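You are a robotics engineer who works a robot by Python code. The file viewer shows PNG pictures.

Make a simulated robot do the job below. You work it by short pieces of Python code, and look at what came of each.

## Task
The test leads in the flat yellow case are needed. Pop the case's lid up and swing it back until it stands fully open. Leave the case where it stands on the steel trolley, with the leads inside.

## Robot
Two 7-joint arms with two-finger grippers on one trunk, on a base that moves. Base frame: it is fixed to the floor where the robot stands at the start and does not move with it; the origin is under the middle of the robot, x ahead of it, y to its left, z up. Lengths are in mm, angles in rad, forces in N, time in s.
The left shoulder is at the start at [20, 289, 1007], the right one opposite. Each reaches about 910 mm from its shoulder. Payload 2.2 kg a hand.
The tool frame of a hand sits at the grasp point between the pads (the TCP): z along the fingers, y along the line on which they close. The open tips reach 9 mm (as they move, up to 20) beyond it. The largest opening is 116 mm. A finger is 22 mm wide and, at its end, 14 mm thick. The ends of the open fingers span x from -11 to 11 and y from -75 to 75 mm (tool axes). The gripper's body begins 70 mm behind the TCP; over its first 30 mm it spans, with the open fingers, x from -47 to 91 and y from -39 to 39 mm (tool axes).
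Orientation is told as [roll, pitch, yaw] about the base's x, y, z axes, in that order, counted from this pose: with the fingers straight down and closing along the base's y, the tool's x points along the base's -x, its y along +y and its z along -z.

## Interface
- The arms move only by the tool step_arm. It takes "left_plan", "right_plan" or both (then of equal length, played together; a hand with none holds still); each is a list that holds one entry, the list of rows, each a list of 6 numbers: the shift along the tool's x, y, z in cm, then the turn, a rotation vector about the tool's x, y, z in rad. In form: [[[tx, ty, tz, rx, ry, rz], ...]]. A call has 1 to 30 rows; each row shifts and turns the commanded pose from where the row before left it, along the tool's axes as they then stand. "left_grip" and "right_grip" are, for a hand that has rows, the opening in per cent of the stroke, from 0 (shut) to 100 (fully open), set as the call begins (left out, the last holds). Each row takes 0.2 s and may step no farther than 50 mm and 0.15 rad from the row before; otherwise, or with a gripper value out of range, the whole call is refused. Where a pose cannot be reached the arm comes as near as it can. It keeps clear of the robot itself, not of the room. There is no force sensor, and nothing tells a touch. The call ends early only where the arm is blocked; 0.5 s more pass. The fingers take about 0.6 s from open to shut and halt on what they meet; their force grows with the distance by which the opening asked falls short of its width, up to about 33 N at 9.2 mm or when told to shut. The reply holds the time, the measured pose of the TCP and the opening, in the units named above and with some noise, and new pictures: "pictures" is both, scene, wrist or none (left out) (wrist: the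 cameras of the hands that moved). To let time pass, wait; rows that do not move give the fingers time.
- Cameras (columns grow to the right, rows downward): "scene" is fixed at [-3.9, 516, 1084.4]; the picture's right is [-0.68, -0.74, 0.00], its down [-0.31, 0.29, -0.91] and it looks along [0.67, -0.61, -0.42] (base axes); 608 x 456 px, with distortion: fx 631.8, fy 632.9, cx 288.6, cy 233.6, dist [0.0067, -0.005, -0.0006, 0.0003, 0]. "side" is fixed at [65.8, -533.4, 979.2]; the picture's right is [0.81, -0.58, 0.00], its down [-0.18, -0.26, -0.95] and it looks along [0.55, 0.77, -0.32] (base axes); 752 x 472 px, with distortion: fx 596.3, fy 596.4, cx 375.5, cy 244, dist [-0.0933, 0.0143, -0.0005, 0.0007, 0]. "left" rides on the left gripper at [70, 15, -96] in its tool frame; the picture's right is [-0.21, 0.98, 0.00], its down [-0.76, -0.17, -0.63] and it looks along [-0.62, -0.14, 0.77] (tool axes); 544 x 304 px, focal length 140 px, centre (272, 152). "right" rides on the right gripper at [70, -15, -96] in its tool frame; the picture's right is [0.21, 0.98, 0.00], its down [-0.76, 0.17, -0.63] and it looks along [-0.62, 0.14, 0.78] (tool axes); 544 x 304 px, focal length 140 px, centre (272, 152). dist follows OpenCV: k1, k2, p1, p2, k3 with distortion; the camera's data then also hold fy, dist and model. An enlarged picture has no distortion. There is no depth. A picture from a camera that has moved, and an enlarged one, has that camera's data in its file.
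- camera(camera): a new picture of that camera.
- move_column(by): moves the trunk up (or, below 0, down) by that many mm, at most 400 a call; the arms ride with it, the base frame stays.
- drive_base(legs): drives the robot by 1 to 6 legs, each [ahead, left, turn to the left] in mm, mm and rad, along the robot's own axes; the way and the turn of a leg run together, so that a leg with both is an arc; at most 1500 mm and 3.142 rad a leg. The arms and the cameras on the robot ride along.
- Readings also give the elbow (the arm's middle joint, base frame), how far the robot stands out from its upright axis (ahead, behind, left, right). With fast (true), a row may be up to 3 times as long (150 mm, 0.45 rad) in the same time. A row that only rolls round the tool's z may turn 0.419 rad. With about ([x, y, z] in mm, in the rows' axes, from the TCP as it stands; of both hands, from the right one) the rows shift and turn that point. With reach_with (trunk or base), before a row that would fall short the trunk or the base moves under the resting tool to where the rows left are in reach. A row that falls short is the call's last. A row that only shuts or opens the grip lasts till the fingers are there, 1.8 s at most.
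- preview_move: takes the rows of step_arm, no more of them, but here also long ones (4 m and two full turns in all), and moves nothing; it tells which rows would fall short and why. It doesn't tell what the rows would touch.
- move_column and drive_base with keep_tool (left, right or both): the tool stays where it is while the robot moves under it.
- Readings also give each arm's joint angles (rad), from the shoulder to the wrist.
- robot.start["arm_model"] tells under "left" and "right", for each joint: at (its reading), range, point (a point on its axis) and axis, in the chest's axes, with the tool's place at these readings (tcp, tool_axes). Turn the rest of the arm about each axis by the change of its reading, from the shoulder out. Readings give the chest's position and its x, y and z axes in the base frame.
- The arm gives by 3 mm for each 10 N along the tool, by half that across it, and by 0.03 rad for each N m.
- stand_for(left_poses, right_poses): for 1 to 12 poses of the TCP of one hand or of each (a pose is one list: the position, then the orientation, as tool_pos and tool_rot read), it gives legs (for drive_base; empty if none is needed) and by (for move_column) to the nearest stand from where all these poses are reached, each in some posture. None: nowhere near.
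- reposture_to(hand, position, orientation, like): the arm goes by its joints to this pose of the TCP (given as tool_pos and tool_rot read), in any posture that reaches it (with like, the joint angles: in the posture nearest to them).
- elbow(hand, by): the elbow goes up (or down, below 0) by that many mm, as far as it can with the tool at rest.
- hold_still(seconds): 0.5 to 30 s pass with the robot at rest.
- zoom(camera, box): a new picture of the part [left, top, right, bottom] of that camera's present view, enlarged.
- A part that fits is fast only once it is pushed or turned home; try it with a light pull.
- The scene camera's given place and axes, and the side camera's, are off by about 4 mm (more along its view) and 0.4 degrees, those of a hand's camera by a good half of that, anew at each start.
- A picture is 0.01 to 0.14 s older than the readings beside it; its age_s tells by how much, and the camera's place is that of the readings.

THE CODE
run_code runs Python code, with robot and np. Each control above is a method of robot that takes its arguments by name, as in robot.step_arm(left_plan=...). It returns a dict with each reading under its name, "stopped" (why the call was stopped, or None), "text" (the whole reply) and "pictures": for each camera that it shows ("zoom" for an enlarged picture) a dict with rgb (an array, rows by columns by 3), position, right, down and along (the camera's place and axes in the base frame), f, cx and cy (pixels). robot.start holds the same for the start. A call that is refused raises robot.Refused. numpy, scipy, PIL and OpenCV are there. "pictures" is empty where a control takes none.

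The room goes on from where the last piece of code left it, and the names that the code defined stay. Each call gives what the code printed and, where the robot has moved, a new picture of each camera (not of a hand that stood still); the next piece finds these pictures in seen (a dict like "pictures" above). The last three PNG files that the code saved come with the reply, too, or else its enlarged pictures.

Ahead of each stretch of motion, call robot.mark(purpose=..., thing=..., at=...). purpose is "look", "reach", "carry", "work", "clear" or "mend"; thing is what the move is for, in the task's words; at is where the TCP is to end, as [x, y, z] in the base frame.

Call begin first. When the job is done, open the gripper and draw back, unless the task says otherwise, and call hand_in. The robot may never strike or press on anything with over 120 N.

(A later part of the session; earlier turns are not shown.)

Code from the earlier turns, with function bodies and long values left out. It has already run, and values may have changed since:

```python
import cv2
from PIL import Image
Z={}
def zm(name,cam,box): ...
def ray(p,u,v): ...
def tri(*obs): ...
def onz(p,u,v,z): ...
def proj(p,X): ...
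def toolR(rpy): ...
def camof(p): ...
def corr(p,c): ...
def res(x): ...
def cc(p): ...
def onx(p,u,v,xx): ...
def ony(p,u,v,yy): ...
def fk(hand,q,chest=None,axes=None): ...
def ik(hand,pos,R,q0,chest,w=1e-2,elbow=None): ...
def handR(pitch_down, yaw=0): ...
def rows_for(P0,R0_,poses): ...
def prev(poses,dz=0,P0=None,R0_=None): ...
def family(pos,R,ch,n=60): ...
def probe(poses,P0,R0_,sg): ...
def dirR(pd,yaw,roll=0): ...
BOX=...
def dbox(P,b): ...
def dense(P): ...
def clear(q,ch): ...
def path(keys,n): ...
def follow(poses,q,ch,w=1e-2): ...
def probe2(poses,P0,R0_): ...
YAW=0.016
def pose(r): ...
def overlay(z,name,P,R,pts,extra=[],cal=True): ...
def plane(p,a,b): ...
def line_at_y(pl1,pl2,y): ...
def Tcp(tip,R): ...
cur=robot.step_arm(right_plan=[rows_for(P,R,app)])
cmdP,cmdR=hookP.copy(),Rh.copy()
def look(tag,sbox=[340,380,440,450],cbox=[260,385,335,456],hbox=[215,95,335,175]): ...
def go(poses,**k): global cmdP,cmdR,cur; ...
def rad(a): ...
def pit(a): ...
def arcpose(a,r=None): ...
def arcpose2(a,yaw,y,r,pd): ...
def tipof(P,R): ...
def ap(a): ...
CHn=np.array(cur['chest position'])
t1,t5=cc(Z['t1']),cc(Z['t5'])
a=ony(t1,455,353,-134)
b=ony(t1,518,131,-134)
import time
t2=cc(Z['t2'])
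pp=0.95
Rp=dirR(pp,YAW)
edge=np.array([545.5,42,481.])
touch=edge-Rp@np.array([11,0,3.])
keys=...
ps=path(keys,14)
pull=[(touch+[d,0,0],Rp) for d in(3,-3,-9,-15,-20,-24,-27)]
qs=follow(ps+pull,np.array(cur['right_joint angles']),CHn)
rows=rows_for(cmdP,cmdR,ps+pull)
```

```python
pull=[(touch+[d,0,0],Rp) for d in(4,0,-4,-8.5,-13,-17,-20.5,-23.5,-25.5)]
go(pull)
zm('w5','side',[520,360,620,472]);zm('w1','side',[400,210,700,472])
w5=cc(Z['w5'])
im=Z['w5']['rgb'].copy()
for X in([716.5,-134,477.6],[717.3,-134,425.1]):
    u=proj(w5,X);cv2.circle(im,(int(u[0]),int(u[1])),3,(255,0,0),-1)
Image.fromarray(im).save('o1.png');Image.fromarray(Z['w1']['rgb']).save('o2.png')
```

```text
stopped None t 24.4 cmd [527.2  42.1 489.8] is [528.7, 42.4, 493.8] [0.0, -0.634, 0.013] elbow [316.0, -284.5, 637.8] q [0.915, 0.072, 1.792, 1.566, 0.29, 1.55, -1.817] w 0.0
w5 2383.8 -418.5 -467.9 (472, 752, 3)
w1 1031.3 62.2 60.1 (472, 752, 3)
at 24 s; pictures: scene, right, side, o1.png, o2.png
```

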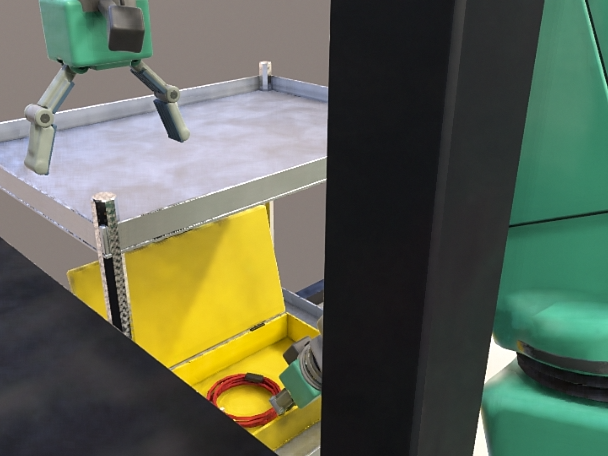

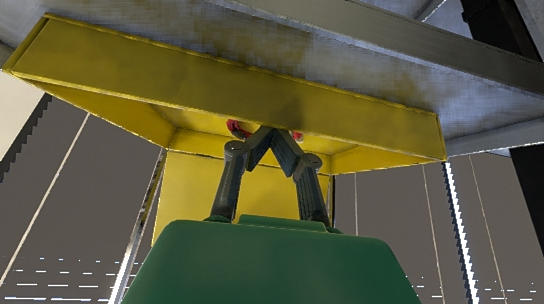

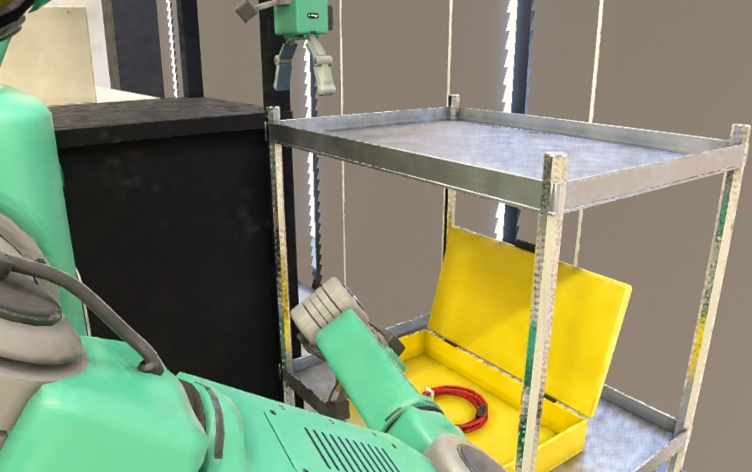

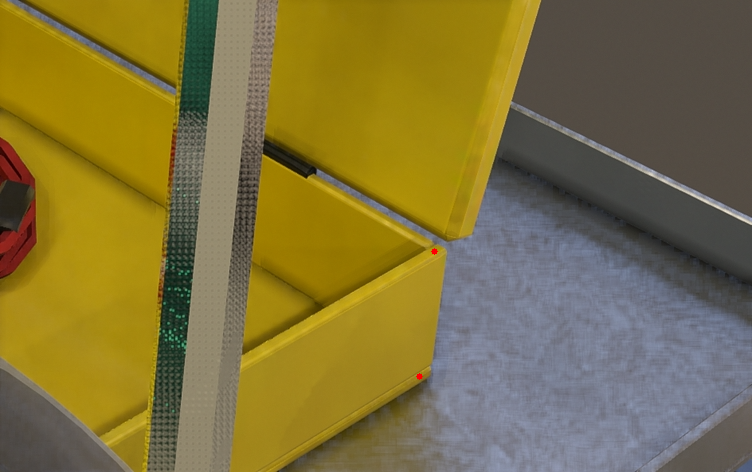

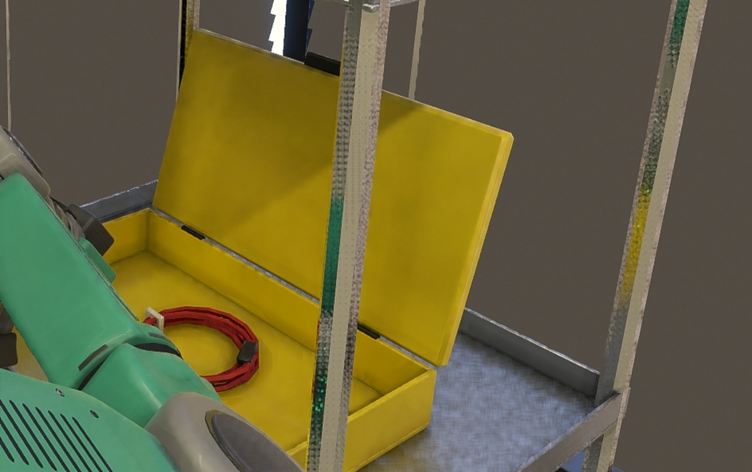

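```python
keys=[(cmdP,cmdR),(cmdP+[2,0,24],Rp),([505,35,555],dirR(.92,YAW)),([450,15,590],dirR(.88,YAW)),([405,-5,605],dirR(.85,YAW))]
ps=path(keys,11)
qs=follow(ps,np.array(cur['right_joint angles']),CHn)
BOX['case']=([520,-136,420],[725,222,481])
cl=[clear(q,CHn) for q in qs]
for (Pp,_),c in zip(ps,cl): print(Pp,{k:v for k,v in c.items() if k not in('postFL','lid')})
pv=robot.preview_move(right_plan=[rows_for(cmdP,cmdR,ps)])['text'];print(pv)
if 'every row' in pv:
    robot.mark(purpose='clear',thing="the yellow case",at=[float(a) for a in ps[-1][0]])
    go(ps,right_grip=100)
    zm('x1','side',[320,200,700,472]);zm('x2','scene',[50,190,340,456]);zm('x5','side',[520,360,620,472])
```

```text
[529.4  42.3 507.4] {'top': (103, 108), 'mid': (34, 154), 'case': (3, 162), 'postFR': (197, 44)}
[526.8  41.3 524.1] {'top': (89, 94), 'mid': (50, 162), 'case': (19, 170), 'postFR': (196, 43)}
[518.5  39.  539.5] {'top': (82, 85), 'mid': (66, 169), 'case': (35, 178), 'postFR': (194, 44)}
[506.8  35.6 553.2] {'top': (82, 81), 'mid': (79, 175), 'case': (50, 186), 'postFR': (191, 47)}
[493.8  31.4 564.9] {'top': (89, 82), 'mid': (91, 180), 'case': (64, 193), 'postFR': (189, 51)}
[480.   26.6 574.7] {'top': (96, 87), 'mid': (101, 184), 'case': (79, 199), 'postFR': (187, 56)}
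[465.6  21.3 582.9] {'top': (104, 94), 'mid': (109, 187), 'case': (93, 205), 'postFR': (182, 61)}
[450.8  15.3 589.7] {'top': (113, 104), 'mid': (116, 189), 'case': (107, 211), 'postFR': (177, 67)}
[435.7   8.9 595.4] {'top': (122, 117), 'mid': (124, 191), 'case': (121, 216), 'postFR': (174, 74)}
[420.4   2.  600.4] {'top': (133, 130), 'mid': (132, 193), 'case': (135, 222), 'postFR': (171, 80)}
[405.  -5. 605.] {'top': (145, 142), 'mid': (142, 197), 'case': (148, 229), 'postFR': (171, 84)}
every row is in reach
stopped None t 27.1 cmd [405.  -5. 605.] is [404.5, -6.2, 603.4] [0.005, -0.725, 0.021] elbow [315.3, -320.7, 643.9] q [0.923, 0.173, 1.791, 2.169, 0.257, 2.012, -1.693] w 114.5
x1 993.8 141.1 75.1 (472, 752, 3)
x2 1081.3 464.0 74.4 (454, 608, 3)
x5 2383.8 -418.5 -467.9 (472, 752, 3)
at 27 s; pictures: scene, right, side, 114_zoom.png, 115_zoom.png, 116_zoom.png
```

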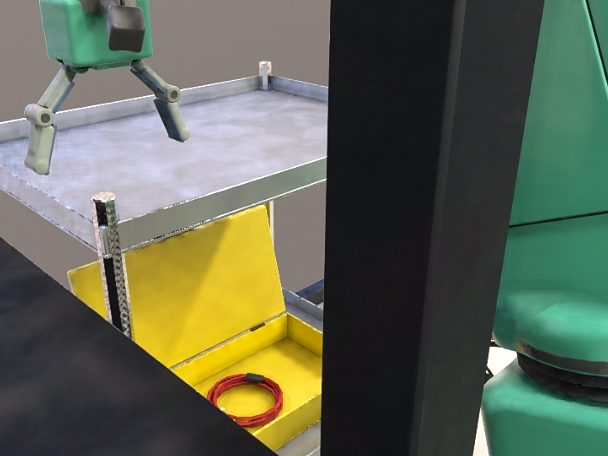

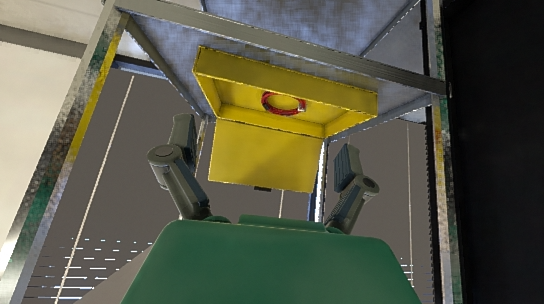

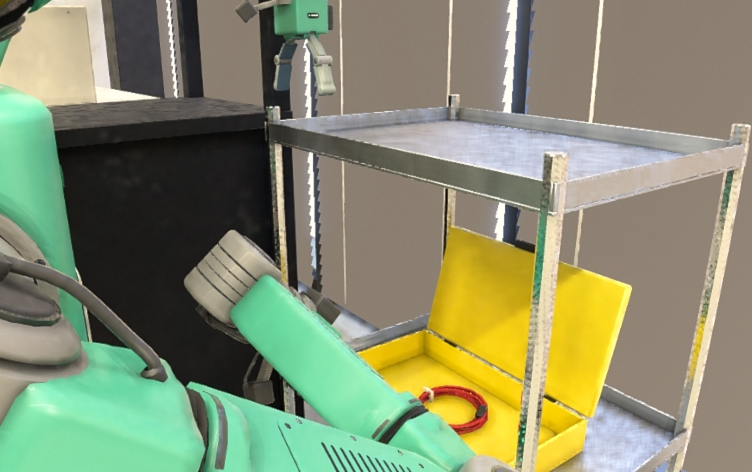

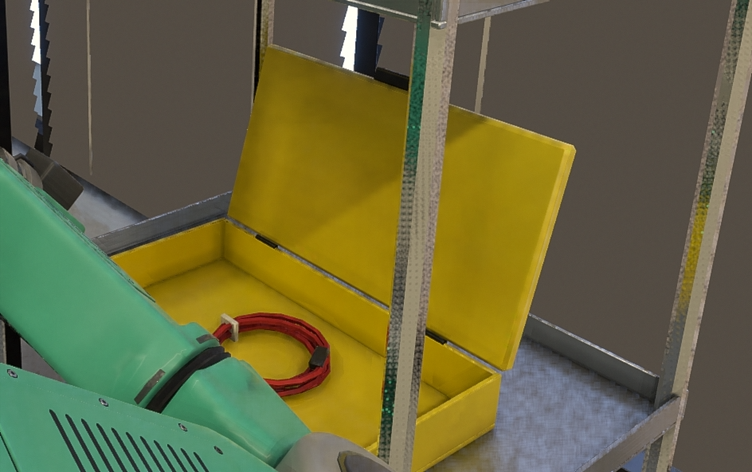

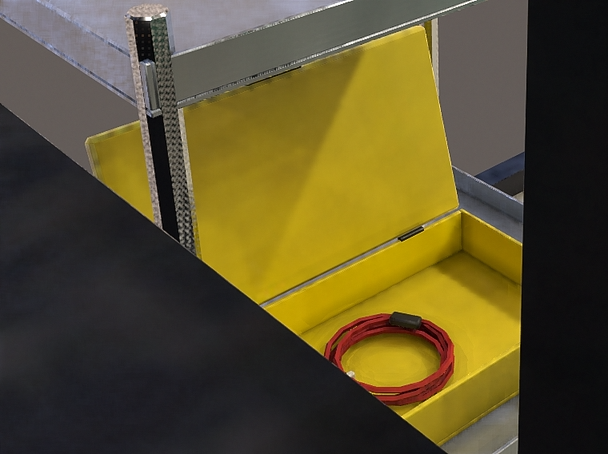

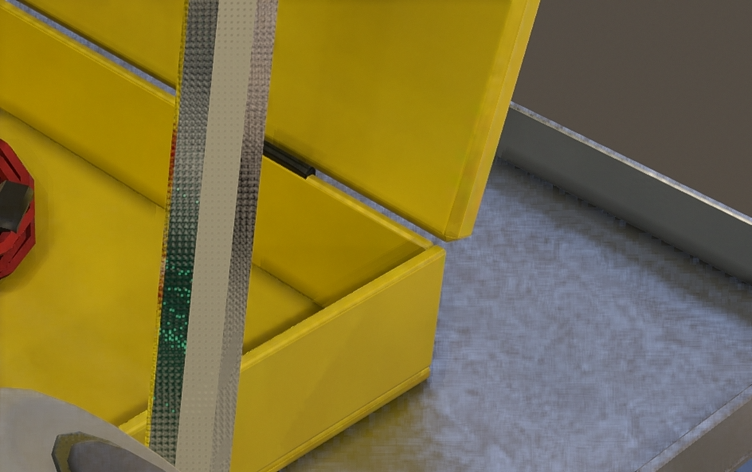

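```python
x1,x5=cc(Z['x1']),cc(Z['x5'])
print('rear right corner',ony(x5,444,250,-134),'was [716.5 -134 477.6]')
print('rear left corner',onz(x1,226,218,479))
a=ony(x1,504,368,-134);b=ony(x1,567,150,-134);print('lid angle',np.degrees(np.arctan2(b[2]-a[2],a[0]-b[0])))
```

```text
rear right corner [ 722.3 -134.   475.7] was [716.5 -134 477.6]
rear left corner [718.9 217.7 479. ]
lid angle 104.64907338317467
at 27 s; pictures: none, as the robot has not moved
```

Request:
hand_in()

```text
Handed in.
```

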